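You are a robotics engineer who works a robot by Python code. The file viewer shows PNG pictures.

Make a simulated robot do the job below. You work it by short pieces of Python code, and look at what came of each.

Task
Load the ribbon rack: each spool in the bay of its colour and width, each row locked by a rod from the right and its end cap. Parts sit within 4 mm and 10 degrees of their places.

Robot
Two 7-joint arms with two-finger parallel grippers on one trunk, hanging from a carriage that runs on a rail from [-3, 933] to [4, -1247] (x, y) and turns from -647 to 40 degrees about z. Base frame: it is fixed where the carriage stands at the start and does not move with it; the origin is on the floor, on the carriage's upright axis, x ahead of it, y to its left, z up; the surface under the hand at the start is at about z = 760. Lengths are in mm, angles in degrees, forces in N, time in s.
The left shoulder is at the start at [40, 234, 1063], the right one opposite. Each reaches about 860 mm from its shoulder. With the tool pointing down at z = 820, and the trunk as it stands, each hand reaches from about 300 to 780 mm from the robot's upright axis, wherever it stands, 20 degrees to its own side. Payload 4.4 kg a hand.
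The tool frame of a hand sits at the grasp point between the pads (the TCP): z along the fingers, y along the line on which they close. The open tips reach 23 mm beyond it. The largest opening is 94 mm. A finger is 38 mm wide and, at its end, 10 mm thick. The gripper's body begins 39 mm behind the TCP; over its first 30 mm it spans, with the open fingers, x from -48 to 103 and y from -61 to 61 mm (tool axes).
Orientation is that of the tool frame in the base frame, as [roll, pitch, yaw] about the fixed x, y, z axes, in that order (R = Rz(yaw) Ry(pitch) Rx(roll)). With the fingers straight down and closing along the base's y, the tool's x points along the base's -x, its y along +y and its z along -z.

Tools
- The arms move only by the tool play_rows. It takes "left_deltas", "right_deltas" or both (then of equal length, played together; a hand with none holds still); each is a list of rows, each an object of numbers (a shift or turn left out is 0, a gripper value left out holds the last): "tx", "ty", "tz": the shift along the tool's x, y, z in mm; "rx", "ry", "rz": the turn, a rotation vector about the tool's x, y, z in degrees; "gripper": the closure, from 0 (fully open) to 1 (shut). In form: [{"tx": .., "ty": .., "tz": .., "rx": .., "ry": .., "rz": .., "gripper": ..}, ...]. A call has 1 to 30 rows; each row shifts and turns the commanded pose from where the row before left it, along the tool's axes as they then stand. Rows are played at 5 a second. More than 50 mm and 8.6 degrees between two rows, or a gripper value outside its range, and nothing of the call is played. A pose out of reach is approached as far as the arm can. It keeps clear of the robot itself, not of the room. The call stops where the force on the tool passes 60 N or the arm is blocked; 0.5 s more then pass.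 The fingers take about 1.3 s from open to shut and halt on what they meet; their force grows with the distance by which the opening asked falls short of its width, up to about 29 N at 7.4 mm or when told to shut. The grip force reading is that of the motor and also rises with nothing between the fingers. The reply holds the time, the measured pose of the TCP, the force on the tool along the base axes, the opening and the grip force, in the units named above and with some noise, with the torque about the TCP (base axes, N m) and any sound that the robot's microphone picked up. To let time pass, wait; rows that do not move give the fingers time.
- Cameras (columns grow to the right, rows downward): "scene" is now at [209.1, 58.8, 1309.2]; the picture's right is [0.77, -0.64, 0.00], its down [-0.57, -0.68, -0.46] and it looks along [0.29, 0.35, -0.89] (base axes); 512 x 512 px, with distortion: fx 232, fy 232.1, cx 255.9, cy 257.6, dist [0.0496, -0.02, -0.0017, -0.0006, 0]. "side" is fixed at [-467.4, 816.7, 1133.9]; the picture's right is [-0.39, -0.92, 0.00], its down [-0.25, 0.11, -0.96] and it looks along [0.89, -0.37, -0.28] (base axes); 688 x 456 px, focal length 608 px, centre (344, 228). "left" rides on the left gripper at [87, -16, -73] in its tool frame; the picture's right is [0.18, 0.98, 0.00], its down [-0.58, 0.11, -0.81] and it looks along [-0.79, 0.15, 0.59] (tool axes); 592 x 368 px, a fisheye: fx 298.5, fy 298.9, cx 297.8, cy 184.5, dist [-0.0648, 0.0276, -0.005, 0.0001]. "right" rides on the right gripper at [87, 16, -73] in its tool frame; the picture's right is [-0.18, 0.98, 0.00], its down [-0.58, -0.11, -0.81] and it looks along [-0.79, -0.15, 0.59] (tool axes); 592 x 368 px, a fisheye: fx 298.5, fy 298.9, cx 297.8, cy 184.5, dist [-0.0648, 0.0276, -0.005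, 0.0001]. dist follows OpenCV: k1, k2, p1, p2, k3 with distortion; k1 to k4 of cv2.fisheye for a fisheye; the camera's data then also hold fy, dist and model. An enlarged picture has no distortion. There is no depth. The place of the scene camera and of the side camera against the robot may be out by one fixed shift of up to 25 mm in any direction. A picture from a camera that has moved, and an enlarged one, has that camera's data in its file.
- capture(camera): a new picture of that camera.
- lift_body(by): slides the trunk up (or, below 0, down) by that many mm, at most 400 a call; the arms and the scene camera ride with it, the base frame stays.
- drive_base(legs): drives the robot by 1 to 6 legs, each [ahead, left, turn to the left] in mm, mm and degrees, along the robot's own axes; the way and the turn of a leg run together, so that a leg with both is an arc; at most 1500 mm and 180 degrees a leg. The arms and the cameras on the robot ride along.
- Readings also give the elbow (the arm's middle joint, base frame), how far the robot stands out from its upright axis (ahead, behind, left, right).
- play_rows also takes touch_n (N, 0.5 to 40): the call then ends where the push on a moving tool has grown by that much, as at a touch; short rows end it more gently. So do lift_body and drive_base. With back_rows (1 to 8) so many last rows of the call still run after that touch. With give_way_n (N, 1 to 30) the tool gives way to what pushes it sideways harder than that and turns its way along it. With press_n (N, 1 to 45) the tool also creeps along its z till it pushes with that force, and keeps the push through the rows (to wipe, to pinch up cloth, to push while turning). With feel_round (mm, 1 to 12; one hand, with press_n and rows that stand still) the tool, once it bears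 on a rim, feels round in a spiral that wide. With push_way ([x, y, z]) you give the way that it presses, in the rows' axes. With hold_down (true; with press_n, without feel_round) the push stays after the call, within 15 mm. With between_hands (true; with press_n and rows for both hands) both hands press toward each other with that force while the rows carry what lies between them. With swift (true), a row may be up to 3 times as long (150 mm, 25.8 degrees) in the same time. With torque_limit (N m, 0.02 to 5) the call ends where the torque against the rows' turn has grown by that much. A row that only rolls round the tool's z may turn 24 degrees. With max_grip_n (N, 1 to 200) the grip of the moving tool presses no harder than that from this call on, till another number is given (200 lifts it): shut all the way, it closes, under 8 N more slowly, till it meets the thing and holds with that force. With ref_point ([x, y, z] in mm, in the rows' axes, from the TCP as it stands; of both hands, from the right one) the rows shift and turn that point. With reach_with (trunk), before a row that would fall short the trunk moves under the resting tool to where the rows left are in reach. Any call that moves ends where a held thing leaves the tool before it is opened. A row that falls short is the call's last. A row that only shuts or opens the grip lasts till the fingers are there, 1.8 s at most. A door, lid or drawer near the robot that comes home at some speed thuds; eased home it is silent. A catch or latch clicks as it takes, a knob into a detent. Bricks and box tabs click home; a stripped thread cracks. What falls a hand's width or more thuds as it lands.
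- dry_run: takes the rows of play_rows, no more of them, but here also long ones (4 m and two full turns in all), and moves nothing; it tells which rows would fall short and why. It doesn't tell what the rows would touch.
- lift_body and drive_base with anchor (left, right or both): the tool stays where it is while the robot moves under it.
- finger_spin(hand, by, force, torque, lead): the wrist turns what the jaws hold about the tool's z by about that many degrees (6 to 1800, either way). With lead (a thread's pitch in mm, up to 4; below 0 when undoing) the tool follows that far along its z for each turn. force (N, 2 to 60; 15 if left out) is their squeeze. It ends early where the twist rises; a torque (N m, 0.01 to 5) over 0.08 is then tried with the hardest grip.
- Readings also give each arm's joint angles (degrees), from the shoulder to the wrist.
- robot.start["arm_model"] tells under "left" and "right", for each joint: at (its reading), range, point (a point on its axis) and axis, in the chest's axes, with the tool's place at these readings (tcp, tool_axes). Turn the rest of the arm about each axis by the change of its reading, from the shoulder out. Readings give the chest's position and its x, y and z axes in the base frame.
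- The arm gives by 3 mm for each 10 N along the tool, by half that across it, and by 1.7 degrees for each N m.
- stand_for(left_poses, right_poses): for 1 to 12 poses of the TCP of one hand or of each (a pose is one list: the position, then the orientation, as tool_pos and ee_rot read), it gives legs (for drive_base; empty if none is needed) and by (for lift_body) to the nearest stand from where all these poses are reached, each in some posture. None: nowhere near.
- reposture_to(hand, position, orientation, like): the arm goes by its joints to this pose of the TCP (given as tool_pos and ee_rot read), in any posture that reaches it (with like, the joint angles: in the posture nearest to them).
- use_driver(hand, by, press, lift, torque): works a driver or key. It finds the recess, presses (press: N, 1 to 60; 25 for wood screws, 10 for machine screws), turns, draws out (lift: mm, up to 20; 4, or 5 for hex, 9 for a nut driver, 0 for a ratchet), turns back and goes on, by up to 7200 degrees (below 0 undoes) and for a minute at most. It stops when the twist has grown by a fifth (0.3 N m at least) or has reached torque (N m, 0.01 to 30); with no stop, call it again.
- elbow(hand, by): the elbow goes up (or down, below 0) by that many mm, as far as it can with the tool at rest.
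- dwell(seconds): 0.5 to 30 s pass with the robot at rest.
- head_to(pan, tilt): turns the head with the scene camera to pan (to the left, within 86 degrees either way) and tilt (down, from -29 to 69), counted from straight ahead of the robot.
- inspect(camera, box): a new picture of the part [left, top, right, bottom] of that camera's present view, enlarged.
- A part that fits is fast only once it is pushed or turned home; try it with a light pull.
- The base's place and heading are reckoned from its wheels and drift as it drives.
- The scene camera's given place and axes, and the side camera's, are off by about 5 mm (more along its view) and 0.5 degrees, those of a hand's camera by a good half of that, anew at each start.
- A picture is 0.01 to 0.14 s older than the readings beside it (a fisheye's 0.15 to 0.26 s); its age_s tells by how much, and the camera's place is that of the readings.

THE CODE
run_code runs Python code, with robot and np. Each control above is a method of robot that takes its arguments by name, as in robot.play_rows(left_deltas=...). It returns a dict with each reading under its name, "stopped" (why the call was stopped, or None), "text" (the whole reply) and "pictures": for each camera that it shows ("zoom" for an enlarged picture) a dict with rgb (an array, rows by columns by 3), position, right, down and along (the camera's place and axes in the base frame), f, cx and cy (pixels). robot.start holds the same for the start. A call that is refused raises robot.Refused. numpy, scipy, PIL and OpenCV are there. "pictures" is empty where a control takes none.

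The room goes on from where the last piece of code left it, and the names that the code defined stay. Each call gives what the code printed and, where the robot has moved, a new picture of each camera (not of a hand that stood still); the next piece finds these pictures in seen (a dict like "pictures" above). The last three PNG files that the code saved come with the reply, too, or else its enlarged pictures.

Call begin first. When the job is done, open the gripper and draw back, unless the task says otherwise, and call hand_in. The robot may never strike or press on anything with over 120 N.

Request:
begin()

```text
The code runs in /workdir/runs/start0.
time_s: 0.0
left_tool_pos: [418.4, 491.2, 1091.1]
left_ee_rot: [180.0, 0.1, -179.9]
left_force: [0.5, 0.5, 0.0]
left_ft_torque: [-0.01, 0.04, 0.01]
left_finger_gap: 93.8
left_gripper_force: 0.0
left_joint angles: [112.2, 77.3, -84.9, 100.8, 100.6, -115.2, 26.2]
left_elbow: [143.2, 595.0, 1106.2]
right_tool_pos: [511.6, 79.7, 1106.0]
right_ee_rot: [180.0, 0.0, 179.9]
right_force: [-0.7, 0.3, 0.6]
right_ft_torque: [-0.01, -0.01, 0.01]
right_finger_gap: 93.8
right_gripper_force: 0.0
right_joint angles: [98.3, -1.2, -65.9, 72.4, 91.0, -115.2, 75.6]
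right_elbow: [408.4, -197.8, 1130.6]
trunk travel left (down, up): [-200.0, 570.0]
robot x, y, heading: [-1.8, -2.0, -0.1]
stands out: [560.0, 94.0, 660.0, 299.0]
chest position: [-1.5, -0.4, 1064.3]
chest axes: [[1.0, 0.0, 0.0], [0.0, 1.0, 0.0], [0.0, 0.0, 1.0]]
head pan, tilt: [50.1, 62.7]
at 0 s; pictures: scene, right, left, side
```

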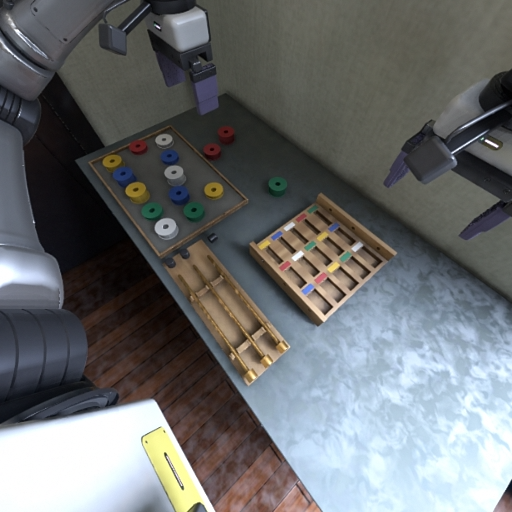

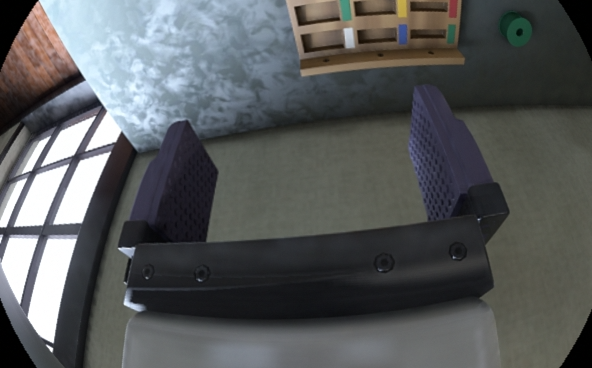

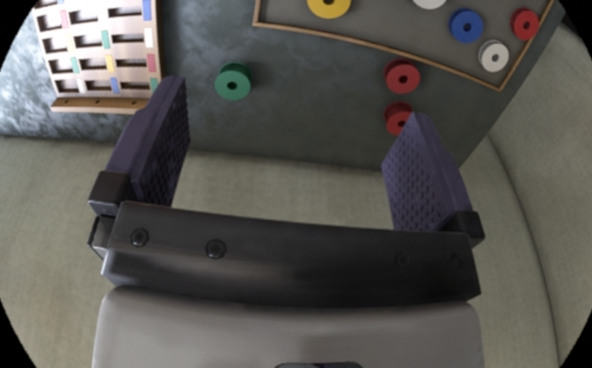

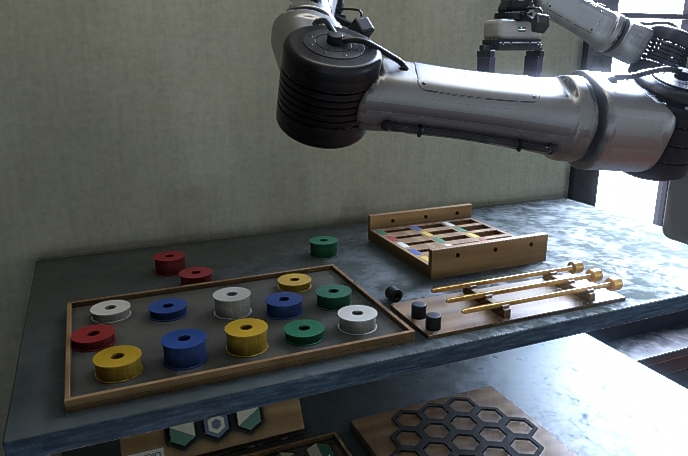

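```python
import json, cv2, os
from PIL import Image
print(robot.start.keys())
for k,v in robot.start['pictures'].items():
    print(k, {a:(b if a!='rgb' else b.shape) for a,b in v.items()})
print(robot.start['arm_model'])
r=robot.inspect(camera='scene', box=[240,180,410,350])
r=robot.inspect(camera='scene', box=[150,225,310,385])
r=robot.inspect(camera='scene', box=[80,90,300,310])
print(r['text'])
print({a:(b if a!='rgb' else b.shape) for a,b in r['pictures']['zoom'].items()})
```

```text
dict_keys(['stopped', 'text', 'time_s', 'left_tool_pos', 'left_ee_rot', 'left_force', 'left_ft_torque', 'left_finger_gap', 'left_gripper_force', 'left_joint angles', 'left_elbow', 'right_tool_pos', 'right_ee_rot', 'right_force', 'right_ft_torque', 'right_finger_gap', 'right_gripper_force', 'right_joint angles', 'right_elbow', 'trunk travel left (down, up)', 'robot x, y, heading', 'stands out', 'chest position', 'chest axes', 'head pan, tilt', 'pictures', 'arm_model'])
scene {'position': array([ 209.1,   58.8, 1309.2]), 'right': array([ 0.7677, -0.6408,  0.    ]), 'down': array([-0.5692, -0.6819, -0.4594]), 'along': array([ 0.2944,  0.3527, -0.8882]), 'f': 232.0, 'cx': 255.9, 'cy': 257.6, 'fy': 232.1, 'dist': array([ 0.0496, -0.02  , -0.0017, -0.0006,  0.    ]), 'model': 'radial', 'age_s': 0.022, 'rgb': (512, 512, 3)}
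right {'position': array([ 424.1,   95.8, 1180.4]), 'right': array([1.839e-01, 9.829e-01, 3.000e-04]), 'down': array([ 0.5801, -0.1087,  0.8073]), 'along': array([ 0.7935, -0.1482, -0.5903]), 'f': 298.5, 'cx': 297.8, 'cy': 184.5, 'fy': 298.9, 'dist': array([-0.0648,  0.0276, -0.005 ,  0.0001]), 'model': 'fisheye', 'age_s': 0.211, 'rgb': (368, 592, 3)}
left {'position': array([ 331.7,  477.4, 1162.3]), 'right': array([-1.851e-01,  9.828e-01, -8.000e-04]), 'down': array([0.5817, 0.1102, 0.8059]), 'along': array([ 0.7921,  0.1486, -0.592 ]), 'f': 298.5, 'cx': 297.8, 'cy': 184.5, 'fy': 298.9, 'dist': array([-0.0648,  0.0276, -0.005 ,  0.0001]), 'model': 'fisheye', 'age_s': 0.192, 'rgb': (368, 592, 3)}
side {'position': array([-467.4,  816.7, 1133.9]), 'right': array([-0.3893, -0.9211,  0.    ]), 'down': array([-0.2544,  0.1075, -0.9611]), 'along': array([ 0.8853, -0.3741, -0.2762]), 'f': 607.9, 'cx': 344.0, 'cy': 228.0, 'age_s': 0.018, 'rgb': (456, 688, 3)}
{'left': {'at': [112.15, 77.27, -84.9, 100.82, 100.57, -115.17, 26.16], 'range': [[-66.0, 170.0], [-23.0, 147.0], [-147.0, 147.0], [2.0, 144.0], [-164.0, 164.0], [-115.0, 115.0], [-172.0, 172.0]], 'point': [[40.0, 161.4, 0.0], [40.0, 234.3, 0.0], [62.9, 343.9, 9.4], [143.5, 592.8, 45.2], [239.5, 579.9, 94.6], [419.4, 491.6, 188.7], [419.4, 491.6, 133.7]], 'axis': [[0.0, -1.0, 0.0], [-0.3771, 0.0, 0.9262], [-0.2041, -0.9754, -0.0831], [0.4559, -0.0196, -0.8898], [-0.8125, 0.3988, -0.4251], [-0.4406, -0.8977, 0.0001], [0.0001, 0.0001, 1.0]], 'slides': [False, False, False, False, False, False, False], 'tcp': [419.4, 491.6, 26.7], 'tool_axes': [[-1.0, -0.0003, 0.0001], [-0.0003, 1.0, -0.0001], [-0.0001, -0.0001, -1.0]]}, 'right': {'at': [98.25, -1.25, -65.95, 72.39, 90.96, -115.17, 75.62], 'range': [[-66.0, 170.0], [-23.0, 147.0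], [-147.0, 147.0], [2.0, 144.0], [-164.0, 164.0], [-115.0, 115.0], [-172.0, 172.0]], 'point': [[40.0, -161.4, 0.0], [40.0, -234.4, 0.0], [151.2, -231.9, 16.1], [408.1, -197.7, 66.3], [461.7, -114.3, 111.0], [511.5, 79.7, 205.1], [511.5, 79.7, 150.1]], 'axis': [[0.0, -1.0, 0.0], [0.1435, 0.0, -0.9896], [0.9894, 0.0217, 0.1435], [-0.1223, -0.4075, 0.905], [0.2249, 0.8767, 0.4251], [0.9686, -0.2486, 0.0004], [0.0004, -0.0002, -1.0]], 'slides': [False, False, False, False, False, False, False], 'tcp': [511.6, 79.7, 43.1], 'tool_axes': [[-1.0, 0.0004, -0.0004], [0.0004, 1.0, -0.0002], [0.0004, -0.0002, -1.0]]}}
2.37 times; it has an f, cx and cy of its own
{'position': array([ 209.1,   58.8, 1309.2]), 'right': array([ 0.7677, -0.6408,  0.    ]), 'down': array([-0.5692, -0.6819, -0.4594]), 'along': array([ 0.2944,  0.3527, -0.8882]), 'f': 550.2, 'cx': 407.7, 'cy': 387.8, 'age_s': 0.022, 'rgb': (512, 512, 3)}
at 0 s; pictures: 002_zoom.png, 003_zoom.png, 004_zoom.png
```

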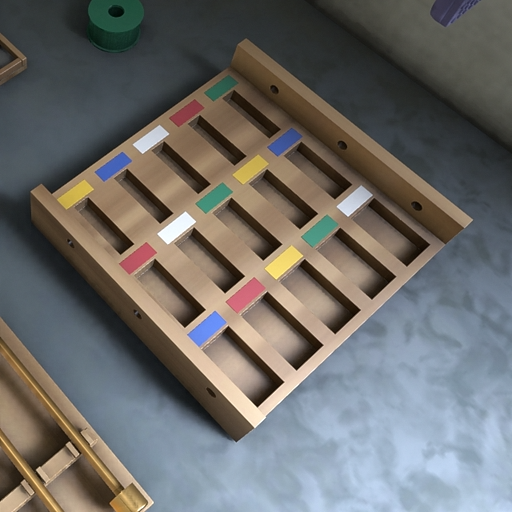

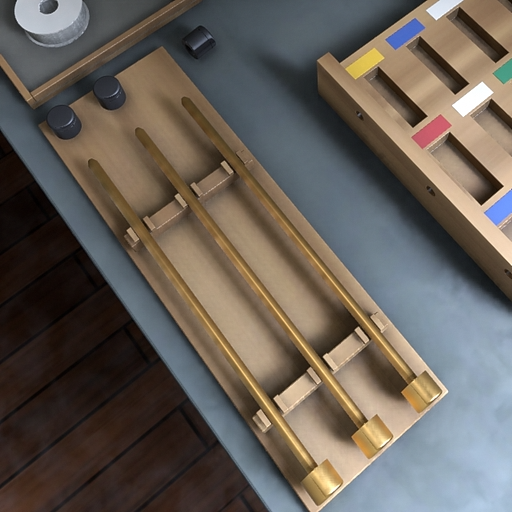

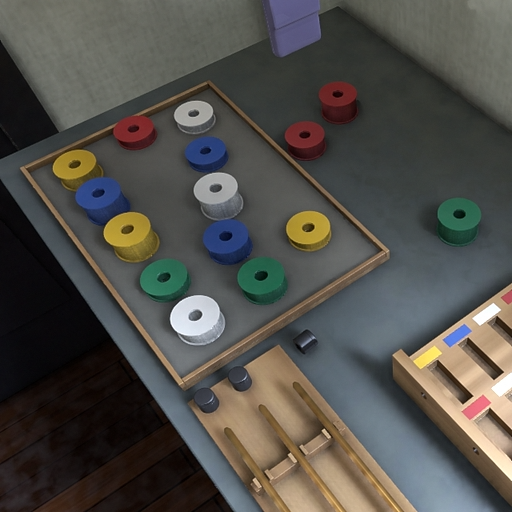

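```python
from scipy.spatial.transform import Rotation as Rot
def ray(p,u,v):
    m=p.get('model')
    fx=p['f']; fy=p.get('fy',fx)
    K=np.array([[fx,0,p['cx']],[0,fy,p['cy']],[0,0,1.]])
    pt=np.array([[[u,v]]],float)
    if m=='fisheye':
        x,y=cv2.fisheye.undistortPoints(pt,K,np.array(p['dist'],float))[0,0]
    elif m=='radial':
        x,y=cv2.undistortPoints(pt,K,np.array(p['dist'],float))[0,0]
    else:
        x,y=(u-p['cx'])/fx,(v-p['cy'])/fy
    d=x*np.array(p['right'])+y*np.array(p['down'])+np.array(p['along'])
    return np.array(p['position'],float), d/np.linalg.norm(d)
def onz(p,u,v,z):
    o,d=ray(p,u,v); return o+d*(z-o[2])/d[2]
def proj(p,P):
    P=np.asarray(P,float); sh=P.shape[:-1]
    Q=P.reshape(-1,3)-p['position']
    X=Q@p['right'];Y=Q@p['down'];Z=Q@p['along']
    m=p.get('model'); fx=p['f']; fy=p.get('fy',fx)
    if m=='fisheye':
        r=np.hypot(X,Y)+1e-12; th=np.arctan2(r,Z); k=p['dist']
        td=th*(1+k[0]*th**2+k[1]*th**4+k[2]*th**6+k[3]*th**8)
        x=X/r*td;y=Y/r*td
    else:
        x=X/Z;y=Y/Z
        if m=='radial':
            k1,k2,p1,p2,k3=p['dist']; r2=x*x+y*y; f=1+k1*r2+k2*r2**2+k3*r2**3
            x,y=x*f+2*p1*x*y+p2*(r2+2*x*x), y*f+p1*(r2+2*y*y)+2*p2*x*y
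    return np.stack([fx*x+p['cx'],fy*y+p['cy']],-1).reshape(*sh,2)
def tri(obs):
    A=np.zeros((3,3));b=np.zeros(3);rs=[]
    for p,u,v in obs:
        o,d=ray(p,u,v);M=np.eye(3)-np.outer(d,d);A+=M;b+=M@o;rs.append((o,M))
    X=np.linalg.solve(A,b)
    return X,[round(float(np.linalg.norm(M@(X-o))),1) for o,M in rs]
def top(p,z,x0,x1,y0,y1,s=2,grid=50,name=None):
    # picture: up=+x, left=+y
    xs=x1-np.arange(int((x1-x0)*s))/s; ys=y1-np.arange(int((y1-y0)*s))/s
    Y,X=np.meshgrid(ys,xs); P=np.stack([X,Y,np.full_like(X,z)],-1)
    uv=proj(p,P).astype(np.float32)
    im=cv2.remap(np.ascontiguousarray(p['rgb']),uv[...,0],uv[...,1],cv2.INTER_CUBIC)
    if grid:
        ov=im.copy()
        for x in range(int(np.ceil(x0/grid)*grid),int(x1)+1,grid):
            r=int(round((x1-x)*s)); cv2.line(ov,(0,r),(im.shape[1],r),(0,255,255),1)
        for y in range(int(np.ceil(y0/grid)*grid),int(y1)+1,grid):
            c=int(round((y1-y)*s)); cv2.line(ov,(c,0),(c,im.shape[0]),(0,255,255),1)
        im=cv2.addWeighted(im,0.7,ov,0.3,0)
        for x in range(int(np.ceil(x0/grid)*grid),int(x1)+1,grid):
            cv2.putText(im,str(x),(0,int((x1-x)*s)-2),0,0.4,(255,255,0),1)
        for y in range(int(np.ceil(y0/grid)*grid),int(y1)+1,grid):
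            cv2.putText(im,str(y),(int((y1-y)*s)+2,12),0,0.4,(255,255,0),1)
    if name: Image.fromarray(im).save(name)
    return im
S0=robot.start['pictures']
top(S0['scene'],760,100,850,-250,950,s=1,name='top.png')
z1=robot.inspect(camera='side', box=[350,180,630,350])['pictures']['zoom']
Image.fromarray(z1['rgb']).save('s1.png')
z2=robot.inspect(camera='side', box=[50,220,420,420])['pictures']['zoom']
Image.fromarray(z2['rgb']).save('s2.png')
import time
```

```text
at 0 s; pictures: top.png, s1.png, s2.png
```

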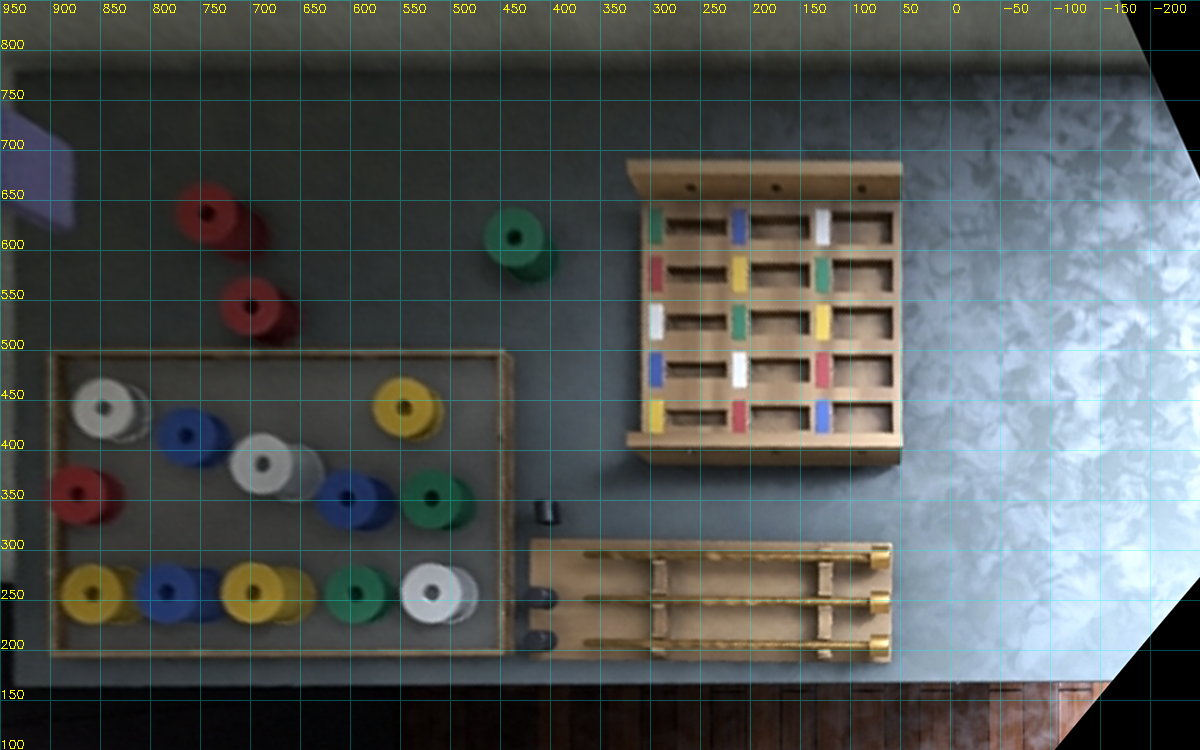

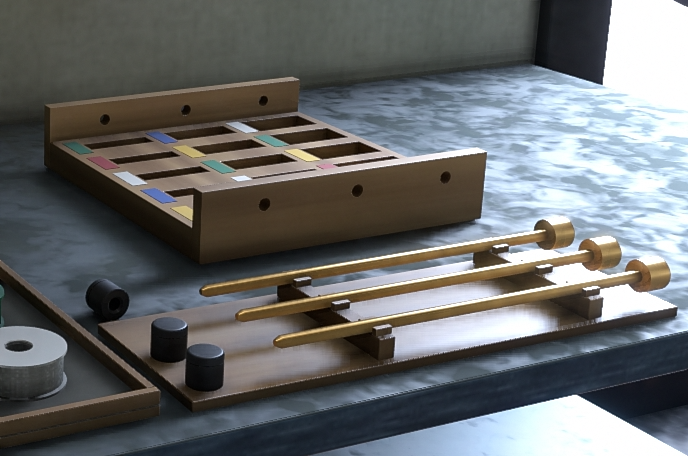

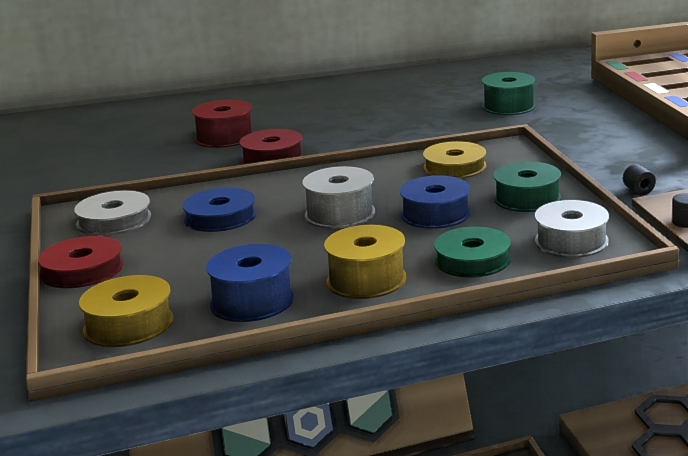

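```python
def zoom(cam,box,name=None):
    p=robot.inspect(camera=cam, box=[int(round(b)) for b in box])['pictures']['zoom']
    if name: Image.fromarray(p['rgb']).save(name)
    return p
def mosaic(ims,name,cols=2):
    ims=[i['rgb'] if isinstance(i,dict) else i for i in ims]
    h=max(i.shape[0] for i in ims); w=max(i.shape[1] for i in ims)
    rows=(len(ims)+cols-1)//cols
    M=np.zeros((rows*h,cols*w,3),np.uint8)
    for k,i in enumerate(ims):
        r,c=divmod(k,cols); M[r*h:r*h+i.shape[0],c*w:c*w+i.shape[1]]=i
    Image.fromarray(M).save(name)
a=zoom('side',[450,0,590,93]); b=zoom('side',[372,272,487,348]); c=zoom('side',[425,220,560,310]); d=zoom('side',[362,185,487,268])
mosaic([a,b,c,d],'m1.png')
e=zoom('scene',[80,0,240,160]); f=zoom('scene',[362,70,512,250])
mosaic([e,f],'m2.png')
g=zoom('right',[280,0,480,90]); h=zoom('left',[20,0,200,120])
mosaic([g,h],'m3.png')
```

```text
at 0 s; pictures: m1.png, m2.png, m3.png
```

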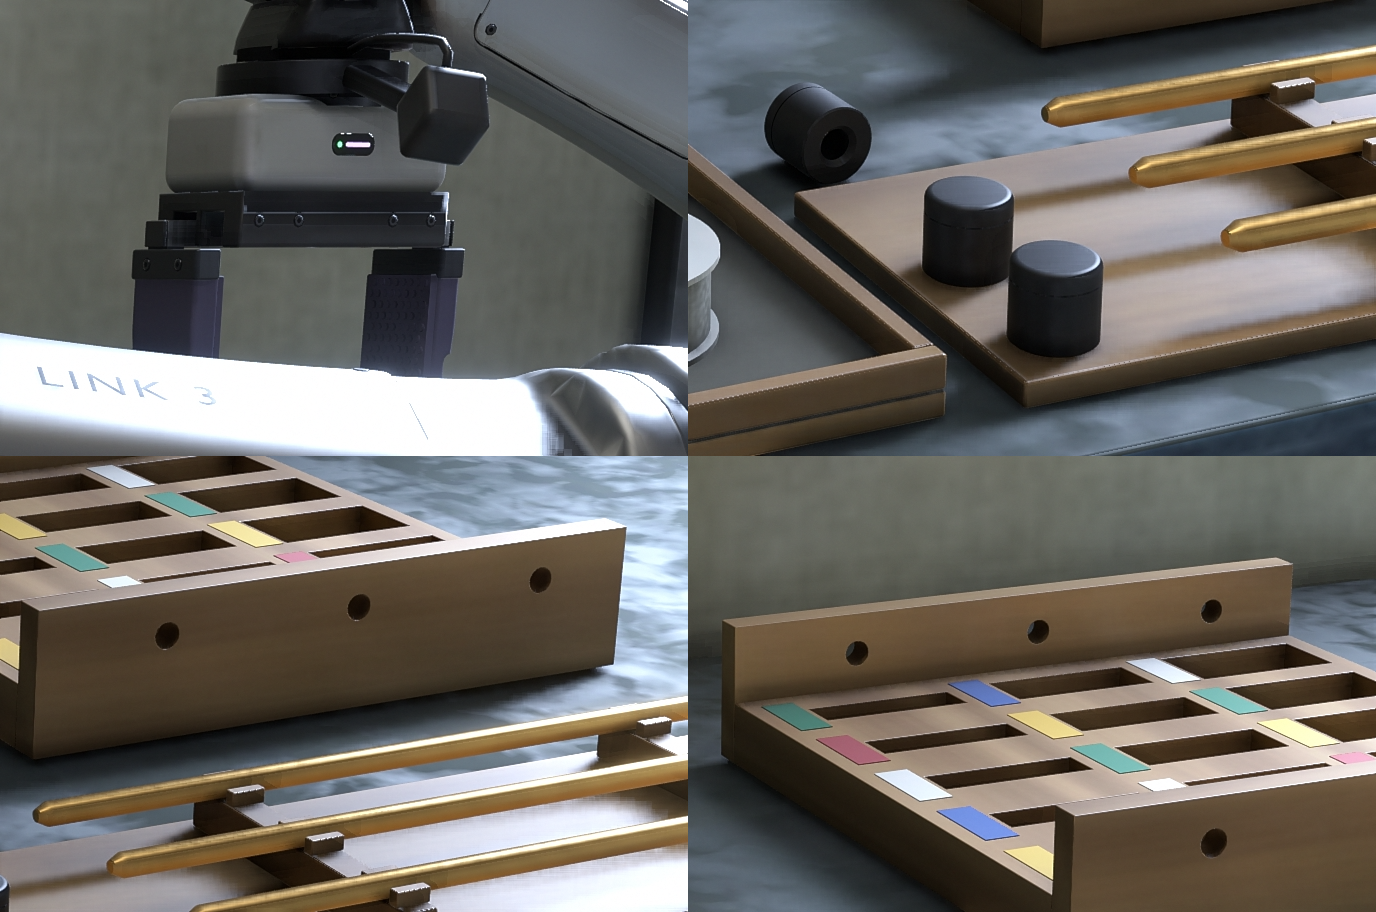

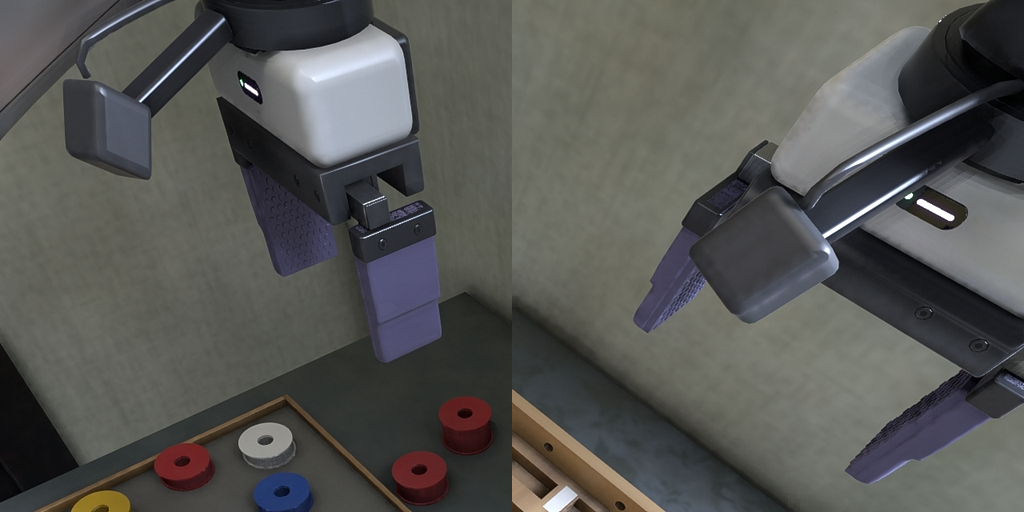

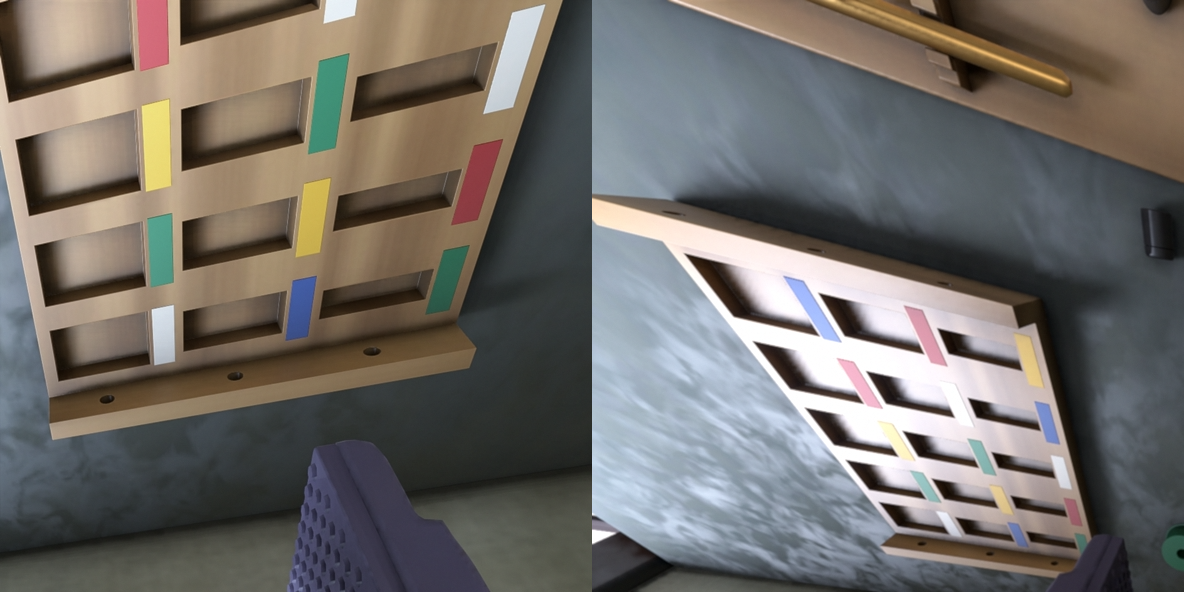

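```python
from scipy.optimize import least_squares
np.set_printoptions(precision=2,suppress=True,linewidth=160)
AM=robot.start['arm_model']
def rpy2R(e): return Rot.from_euler('xyz',e,degrees=True).as_matrix()
def R2rpy(R): return Rot.from_matrix(R).as_euler('xyz',degrees=True)
def rv(ax,deg):
    ax=np.asarray(ax,float); return Rot.from_rotvec(ax/np.linalg.norm(ax)*np.radians(deg)).as_matrix()
def _rod(a,t):
    K=np.array([[0,-a[2],a[1]],[a[2],0,-a[0]],[-a[1],a[0],0]]); return np.eye(3)+np.sin(t)*K+(1-np.cos(t))*K@K
AMa={h:dict(ax=np.array(m['axis'])/np.linalg.norm(m['axis'],axis=1)[:,None],pt=np.array(m['point']),at=np.array(m['at']),tcp=np.array(m['tcp']),TA=np.array(m['tool_axes']).T,rng=np.array(m['range'])) for h,m in AM.items()}
def fk(h,q,full=False):
    m=AMa[h];R=np.eye(3);t=np.zeros(3);pts=[];axs=[]
    for i in range(7):
        pts.append(R@m['pt'][i]+t);axs.append(R@m['ax'][i])
        Ri=_rod(m['ax'][i],np.radians(q[i]-m['at'][i]))
        t=t+R@(m['pt'][i]-Ri@m['pt'][i]);R=R@Ri
    p=R@m['tcp']+t;Rt=R@m['TA']
    return (p,Rt,np.array(pts),np.array(axs)) if full else (p,Rt)
def ik(h,p,R,q0,margin=4,iters=80,wq=0.0):
    m=AMa[h];lo=m['rng'][:,0]+margin;hi=m['rng'][:,1]-margin
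    q=np.clip(np.array(q0,float),lo,hi)
    for it in range(iters):
        pp,RR,pts,axs=fk(h,q,True)
        e=np.r_[p-pp,200*Rot.from_matrix(R@RR.T).as_rotvec()]
        if np.linalg.norm(e)<0.3: break
        J=np.vstack([np.cross(axs,pp-pts).T,200*axs.T])
        free=np.ones(7,bool)
        for k in range(3):
            Jf=J*free
            dq=np.degrees(Jf.T@np.linalg.solve(Jf@Jf.T+200*np.eye(6),e))
            bad=((q<=lo+1e-6)&(dq<0))|((q>=hi-1e-6)&(dq>0))
            if not (bad&free).any(): break
            free&=~bad
        s=np.abs(dq).max()
        if s>15: dq*=15/s
        q=np.clip(q+dq,lo,hi)
    return q,np.linalg.norm(e)
ST=dict(robot.start)
def upd(r):
    for k,v in r.items():
        if k not in('pictures',): ST[k]=v
    return r
def pose(h): return np.array(ST[h+'_tool_pos'],float), rpy2R(ST[h+'_ee_rot'])
def Rdown(yaw=0,tilt=0):
    # yaw 0: camera toward -x, closing along y; tilt>0 : fingers point toward the side away from the camera (camera goes down)
    return rv([0,0,1],yaw)@rv([0,1,0],-tilt)@np.diag([-1.,1,-1])
for h in('left','right'):
    print(fk(h,AM[h]['at'])[0]+ST['chest position'],ST[h+'_tool_pos'])
    pts=AMa[h]['pt'];print(np.linalg.norm(pts[3]-pts[1]),np.linalg.norm(pts[5]-pts[3]))
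sc=S0['scene'];sd=S0['side']
print(tri([(sc,278,184),(sd,323,239.5)]))
print(tri([(S0['left'],233,85.5),(sd,323,239.5)]))
print(tri([(S0['left'],233,85.5),(S0['right'],519,32)]))
print(tri([(S0['left'],233,85.5),(sc,278,184)]))
```

```text
[ 417.9  491.2 1091. ] [418.4, 491.2, 1091.1]
375.8690463446012 327.03898850137114
[ 510.1   79.3 1107.4] [511.6, 79.7, 1106.0]
375.8193582028473 326.9675213228372
(array([592.49, 414.19, 785.93]), [1.2, 1.2])
(array([598.16, 419.58, 785.36]), [8.0, 8.0])
(array([600.17, 427.58, 790.79]), [1.5, 1.5])
(array([606.98, 425.32, 773.29]), [3.2, 3.2])
at 0 s; pictures: none, as the robot has not moved
```

```python
rng=np.random.default_rng(0)
def iks(h,p,R,n=12,seed=None,margin=6):
    out=[]
    m=AMa[h]
    seeds=[seed if seed is not None else m['at']]+[m['rng'][:,0]+(m['rng'][:,1]-m['rng'][:,0])*rng.uniform(0.15,0.85,7) for _ in range(n)]
    for s in seeds:
        q,e=ik(h,p,R,s,margin=margin,iters=60)
        if e<1: out.append(q)
    return out
sp=[(255,505),(255,840),(445,830),(625,730),(600,427),(430,540),(350,505)]
bays=[(430,100),(430,270),(620,100),(620,270),(690,100),(690,270)]
t=time.time()
for Y in (200,300,400):
  for Zc in (1064,1164,1264):
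    c=np.array([0,Y,Zc]); s=''
    for x,y in sp:
        ok=[yaw for yaw in(-90,-45,0,45,90) if ik('left',np.array([x,y,790])-c,Rdown(yaw),[60,50,-50,90,60,-70,20],margin=6)[1]<1]
        s+=str(len(ok))
    s+=' '
    for x,y in bays:
        s+=str(int(ik('right',np.array([x,y,815])-c,Rdown(0),[60,30,-50,90,60,-70,20],margin=6)[1]<1))
    print(Y,Zc,s)
print(time.time()-t)
```

```text
200 1064 0555555 111110
200 1164 0555555 111110
200 1264 5550555 111000
300 1064 0555555 111111
300 1164 0555555 111110
300 1264 5555555 111100
400 1064 0555554 111111
400 1164 4555555 111111
400 1264 5555555 111100
3.997321605682373
at 0 s; pictures: none, as the robot has not moved
```

```python
r=upd(robot.head_to(pan=80,tilt=35)); print(r['text'])
p1=robot.capture(camera='scene')['pictures']['scene']
z=zoom('scene',[0,0,511,511],'z.png')
```

```text
time_s: 1.4
left_tool_pos: [418.3, 491.2, 1091.1]
left_ee_rot: [180.0, 0.1, -179.9]
left_force: [-0.2, 0.0, 0.2]
left_ft_torque: [0.01, 0.0, 0.03]
left_finger_gap: 93.8
left_gripper_force: 0.0
left_joint angles: [112.2, 77.3, -84.9, 100.8, 100.6, -115.2, 26.2]
left_elbow: [143.2, 595.0, 1106.2]
right_tool_pos: [511.6, 79.7, 1106.0]
right_ee_rot: [180.0, 0.0, 179.9]
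right_force: [0.0, -0.2, 0.1]
right_ft_torque: [-0.01, 0.02, 0.0]
right_finger_gap: 93.8
right_gripper_force: 0.0
right_joint angles: [98.3, -1.2, -65.9, 72.4, 91.0, -115.2, 75.6]
right_elbow: [408.4, -197.8, 1130.6]
trunk travel left (down, up): [-200.0, 570.0]
robot x, y, heading: [-1.8, -2.0, -0.1]
stands out: [560.0, 94.0, 660.0, 299.0]
chest position: [-1.5, -0.4, 1064.3]
chest axes: [[1.0, 0.0, 0.0], [0.0, 1.0, 0.0], [0.0, 0.0, 1.0]]
head pan, tilt: [80.1, 35.0]
at 1 s; pictures: scene, side, z.png
```

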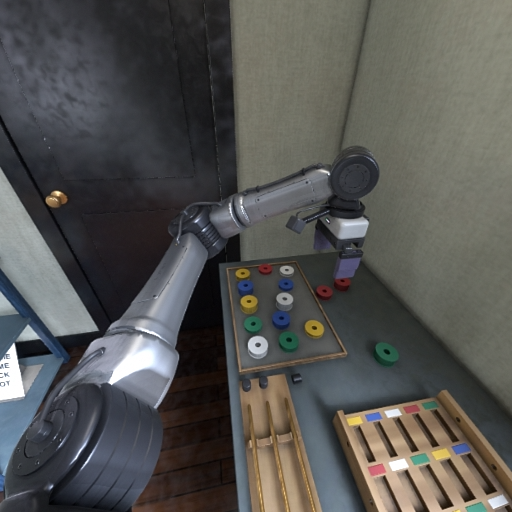

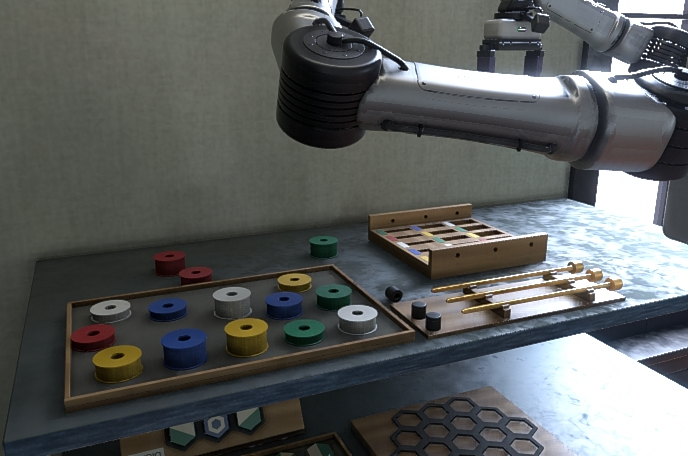

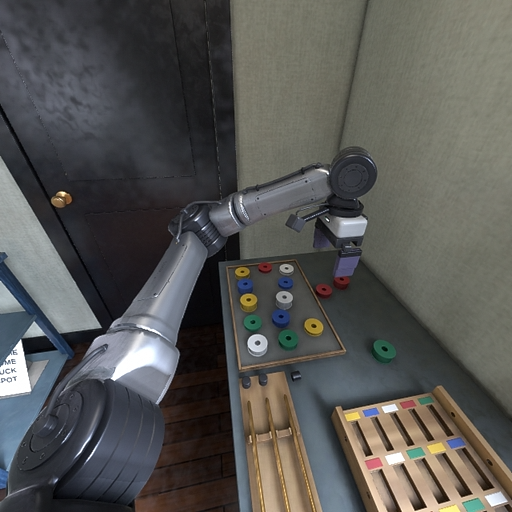

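```python
print(onz(p1,200,331,0),onz(p1,80,343,0),onz(p1,130,339,0), onz(p1,360,255,760), onz(p1,220,263,760))
o,d=ray(p1,360,80); print(o+d*(785-o[0])/d[0])
o,d=ray(p1,345,150); print(o+d*(785-o[0])/d[0])
```

```text
[ -25.34 1202.87    0.  ] [-792.82 1249.83    0.  ] [-482.87 1222.57    0.  ] [791.4  885.65 760.  ] [166.03 933.76 760.  ]
[ 785.   1190.5  1388.34]
[ 785.   1192.4  1138.19]
at 1 s; pictures: none, as the robot has not moved
```

```python
def brief(r=None):
    s=f"t={ST['time_s']} stop={ST.get('stopped')} chest={ST['chest position']}"
    for h in('left','right'):
        s+=f"\n {h[0]}: p={ST[h+'_tool_pos']} e={ST[h+'_ee_rot']} F={ST[h+'_force']} T={ST[h+'_ft_torque']} gap={ST[h+'_finger_gap']} gf={ST[h+'_gripper_force']} q={np.round(ST[h+'_joint angles']).astype(int).tolist()}"
    print(s)
def rows_between(p0,R0,p1,R1,v=35,w=7.5,n=None,ease=True):
    d=np.linalg.norm(p1-p0); rvv=Rot.from_matrix(R0.T@R1).as_rotvec(); a=np.degrees(np.linalg.norm(rvv))
    need=max(d/v,a/w,1e-6)
    if n is None:
        n=int(np.ceil(need))+(2 if (ease and need>1.5) else 0)
    wts=np.ones(n)
    if ease and n>=4:
        wts[0]=wts[-1]=0.35; wts[1]=wts[-2]=0.75 if n>=6 else 1
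    s=np.r_[0,np.cumsum(wts)/wts.sum()]
    rows=[]
    for i in range(n):
        Ra=R0@Rot.from_rotvec(rvv*s[i]).as_matrix()
        t=Ra.T@((p1-p0)*(s[i+1]-s[i])); r=np.degrees(rvv*(s[i+1]-s[i]))
        rows.append(dict(tx=float(t[0]),ty=float(t[1]),tz=float(t[2]),rx=float(r[0]),ry=float(r[1]),rz=float(r[2])))
    return rows
class Stop(Exception): pass
LOG=[]
def play(hr,check=True,**kw):
    n=max(len(r) for r in hr.values())
    hr={h:r+[dict(tx=0.)]*(n-len(r)) for h,r in hr.items()}
    for i in range(0,n,30):
        r=upd(robot.play_rows(**{h+'_deltas':rr[i:i+30] for h,rr in hr.items()},**kw))
        LOG.append(r['text'])
        ex=[l for l in r['text'].split('\n') if not l.startswith(('time_s','left_','right_','trunk travel','robot x','stands out','chest ','head pan'))]
        if ex and any(e.strip() for e in ex): print('   >>',' | '.join(ex))
        if r['stopped']:
            if check: brief(); raise Stop(r['stopped'])
            return r
    return r
def move(h,p=None,R=None,grip=None,v=35,w=7.5,check=True,ease=True,**kw):
    p0,R0=pose(h)
    p=p0 if p is None else np.array(p,float); R=R0 if R is None else R
    rows=rows_between(p0,R0,p,R,v,w,ease=ease)
    if grip is not None: rows[0]['gripper']=float(grip)
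    return play({h:rows},check=check,**kw)
def err(h,p,R):
    p0,R0=pose(h); return np.array(p)-p0, np.degrees(Rot.from_matrix(R@R0.T).as_rotvec())
def fine(h,p,R,tol=0.35,tola=0.25,n=3):
    for i in range(n):
        dp,dr=err(h,p,R)
        if np.linalg.norm(dp)<tol and np.linalg.norm(dr)<tola: break
        if np.linalg.norm(dp)>15 or np.linalg.norm(dr)>6: brief(); raise Stop('far off %s %s'%(dp,dr))
        move(h,p,R)
    return err(h,p,R)
def G(gap): return float(np.clip(1-gap/94.,0,1))
def grip(h,c,**kw): return play({h:[dict(gripper=float(c))]},**kw)
def cap(c): return robot.capture(camera=c)['pictures'][c]
r=upd(robot.lift_body(by=50))
r=upd(robot.drive_base(legs=[[0,340,0]])); print(r['text'])
r=upd(robot.head_to(pan=10,tilt=62))
```

```text
time_s: 5.2
left_tool_pos: [420.6, 829.9, 1140.1]
left_ee_rot: [180.0, 0.1, 180.0]
left_force: [-0.7, 0.1, 0.5]
left_ft_torque: [0.04, -0.02, 0.03]
left_finger_gap: 93.8
left_gripper_force: 0.1
left_joint angles: [111.3, 77.3, -84.0, 100.9, 100.4, -115.2, 26.2]
left_elbow: [142.4, 933.1, 1156.8]
right_tool_pos: [510.7, 419.1, 1155.9]
right_ee_rot: [180.0, 0.0, 179.7]
right_force: [-0.1, 0.1, -0.8]
right_ft_torque: [0.03, 0.0, 0.01]
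right_finger_gap: 93.8
right_gripper_force: 0.0
right_joint angles: [98.1, -1.2, -65.9, 72.6, 90.9, -115.2, 75.7]
right_elbow: [405.2, 140.8, 1179.7]
trunk travel left (down, up): [-251.0, 519.0]
robot x, y, heading: [0.4, 343.9, -0.1]
stands out: [559.0, 94.0, 660.0, 299.0]
chest position: [-2.2, 339.8, 1113.6]
chest axes: [[1.0, -0.0026, 0.0], [0.0026, 1.0, 0.0003], [0.0, -0.0003, 1.0]]
head pan, tilt: [80.1, 35.0]
at 7 s; pictures: scene, right, left, side
```

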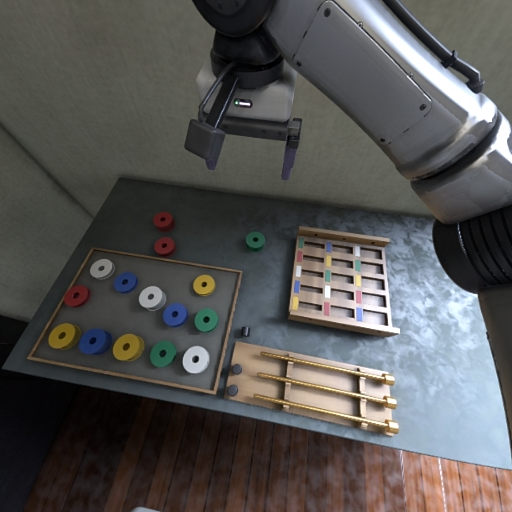

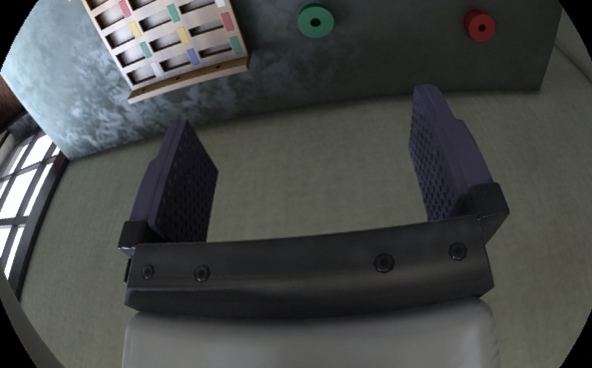

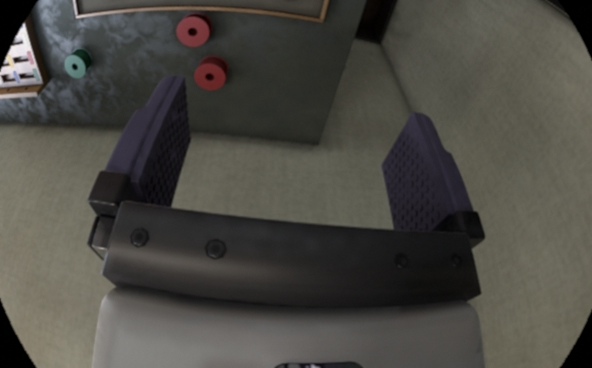

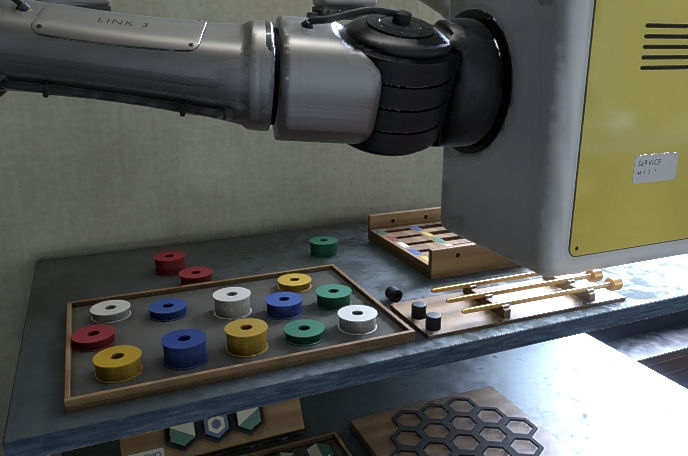

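```python
def dry(h,p,R):
    p0,R0=pose(h); rows=rows_between(p0,R0,np.array(p,float),R,v=100,w=20,ease=False)
    return robot.dry_run(**{h+'_deltas':rows})
def move2(pl,Rl,pr,Rr,v=35,w=7.5,gl=None,gr=None,**kw):
    a=pose('left');b=pose('right')
    pl=np.array(pl,float);pr=np.array(pr,float)
    n=max(len(rows_between(*a,pl,Rl,v,w)),len(rows_between(*b,pr,Rr,v,w)))
    for k in range(4):
        L=rows_between(*a,pl,Rl,n=n);Rw=rows_between(*b,pr,Rr,n=n)
        if all(np.linalg.norm([r['tx'],r['ty'],r['tz']])<49 and np.linalg.norm([r['rx'],r['ry'],r['rz']])<8.5 for r in L+Rw): break
        n+=1
    if gl is not None: L[0]['gripper']=gl
    if gr is not None: Rw[0]['gripper']=gr
    return play({'left':L,'right':Rw},**kw)
SC1=zoom('scene',[270,205,410,345],'sc1.png')
print(dry('right',[450,180,930],Rdown(0,-15))['text'])
print(dry('left',[340,660,960],Rdown(0,-10))['text'])
move2([340,660,960],Rdown(0,-10),[450,180,930],Rdown(0,-15)); brief()
```

```text
every row is in reach
every row is in reach
   >> left joints allow a turn about the tool's z of: [230.0, -110.0] | right joints allow a turn about the tool's z of: [100.0, -240.0]
t=9.9 stop=None chest=[-0.3, 339.6, 1119.8]
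 l: p=[338.6, 660.7, 960.1] e=[-180.0, -10.2, -179.9] F=[-0.9, 0.0, 0.5] T=[0.01, 0.01, -0.04] gap=93.8 gf=0.0 q=[90, 74, -90, 133, 99, -95, 60]
 r: p=[450.3, 179.2, 929.9] e=[179.9, -15.1, 180.0] F=[0.3, 0.1, 0.5] T=[-0.03, 0.0, 0.03] gap=93.8 gf=0.1 q=[86, 40, -90, 109, 100, -94, 69]
at 10 s; pictures: scene, right, left, side, sc1.png
```

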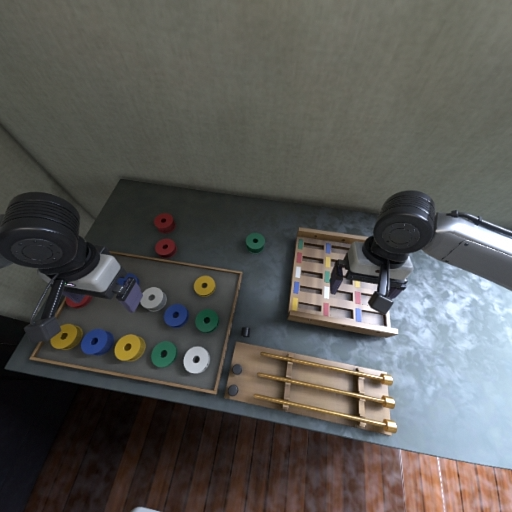

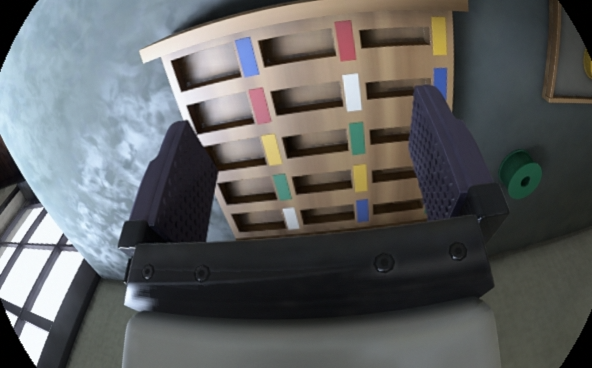

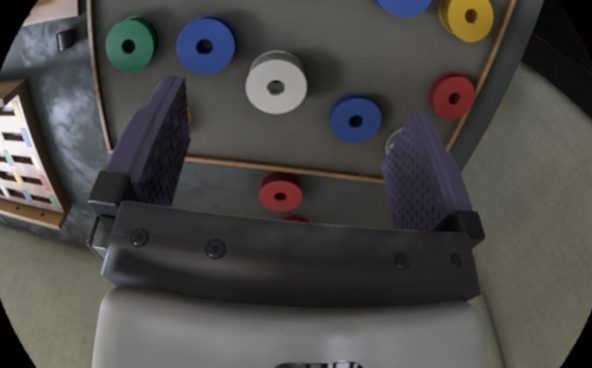

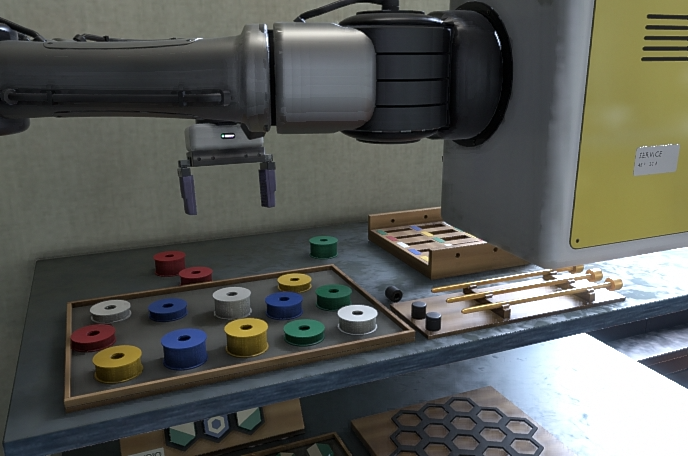

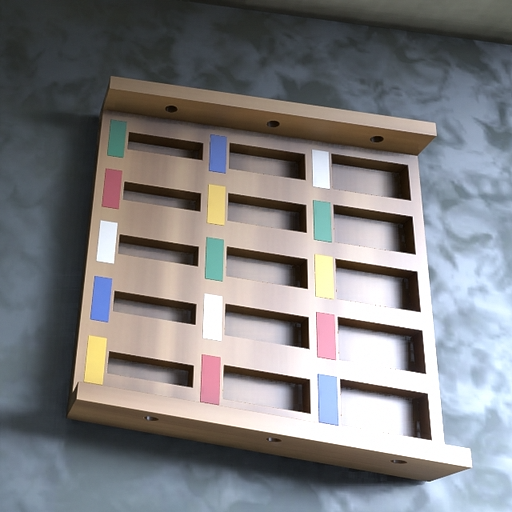

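```python
def snap(h,boxes=()):
    upd(robot.dwell(seconds=0.5))
    r=robot.capture(camera=h); p,R=pose(h)
    d=dict(h=h,p=p,R=R,raw=r['pictures'][h],z=[zoom(h,b) for b in boxes],chest=np.array(ST['chest position']))
    return d
CAL=[]
BX=[[170,0,430,230]]
CAL.append(snap('right',BX))
for p,y,t in [((380,180,900),0,-15),((330,170,870),0,0),((450,200,870),0,0),((520,180,900),0,-25),((490,110,900),45,-15),((530,80,890),80,-10),((480,250,900),-45,-10),((520,270,900),-80,0)]:
    t_=dry('right',p,Rdown(y,t))['text']
    if 'every row' not in t_: print(p,t_); continue
    move('right',p,Rdown(y,t)); CAL.append(snap('right',BX))
    c=CAL[-1]; print(c['p'],R2rpy(c['R']),c['R'].T@(c['raw']['position']-c['p']),c['R'].T@c['raw']['along']*100,ST['right_joint angles'])
mosaic([c['z'][0] for c in CAL],'m1.png',3)
```

```text
>> right joints allow a turn about the tool's z of: [90.0, -250.0]
[379.3 180.6 900.5] [-180.   -15.  -179.6] [ 87.91  15.26 -72.72] [-79.36 -14.79  59.01] [82.2, 43.8, -90.9, 122.5, 96.5, -90.8, 78.1]
   >> right joints allow a turn about the tool's z of: [80.0, -270.0]
[330.6 168.9 870.2] [179.9   0.1 179.8] [ 87.43  16.12 -72.72] [-79.31 -14.67  59.1 ] [78.5, 48.7, -94.8, 138.5, 74.7, -86.8, 90.4]
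   >> right joints allow a turn about the tool's z of: [100.0, -250.0]
[449.6 200.5 869.2] [-180.    -0.1 -179.9] [ 86.8   16.35 -73.25] [-79.19 -15.08  59.19] [81.4, 39.1, -92.8, 115.2, 80.6, -85.4, 76.5]
   >> right joints allow a turn about the tool's z of: [120.0, -220.0]
[518.9 179.6 900.9] [-179.8  -25.1  179.9] [ 87.41  17.46 -73.19] [-79.35 -14.92  59.  ] [82.8, 31.2, -89.8, 85.0, 104.4, -100.8, 55.1]
   >> right joints allow a turn about the tool's z of: [150.0, -180.0]
[492.1 110.3 899.7] [ 179.8  -14.7 -135.2] [ 87.06  16.22 -73.25] [-79.09 -14.75  59.39] [84.7, 42.6, -92.3, 102.6, 89.0, -99.4, 15.4]
   >> right joints allow a turn about the tool's z of: [200.0, -140.0]
[529.2  80.  889.3] [-179.9  -10.3  -99.9] [ 86.57  17.23 -72.82] [-79.27 -14.66  59.18] [85.2, 44.9, -94.0, 99.7, 81.0, -92.7, -25.0]
   >> right joints allow a turn about the tool's z of: [50.0, -280.0]
[480.1 250.4 901.3] [-179.7  -10.2  135.1] [ 89.01  16.37 -72.88] [-79.33 -14.86  59.03] [80.4, 32.1, -86.6, 103.9, 91.0, -86.1, 116.0]
   >> right joints allow a turn about the tool's z of: [20.0, -320.0]
[518.9 269.1 899.5] [179.5  -0.3  99.9] [ 88.61  17.46 -73.39] [-79.36 -14.77  59.03] [83.1, 25.6, -89.4, 97.4, 83.2, -88.0, 151.7]
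at 30 s; pictures: scene, right, side, m1.png
```

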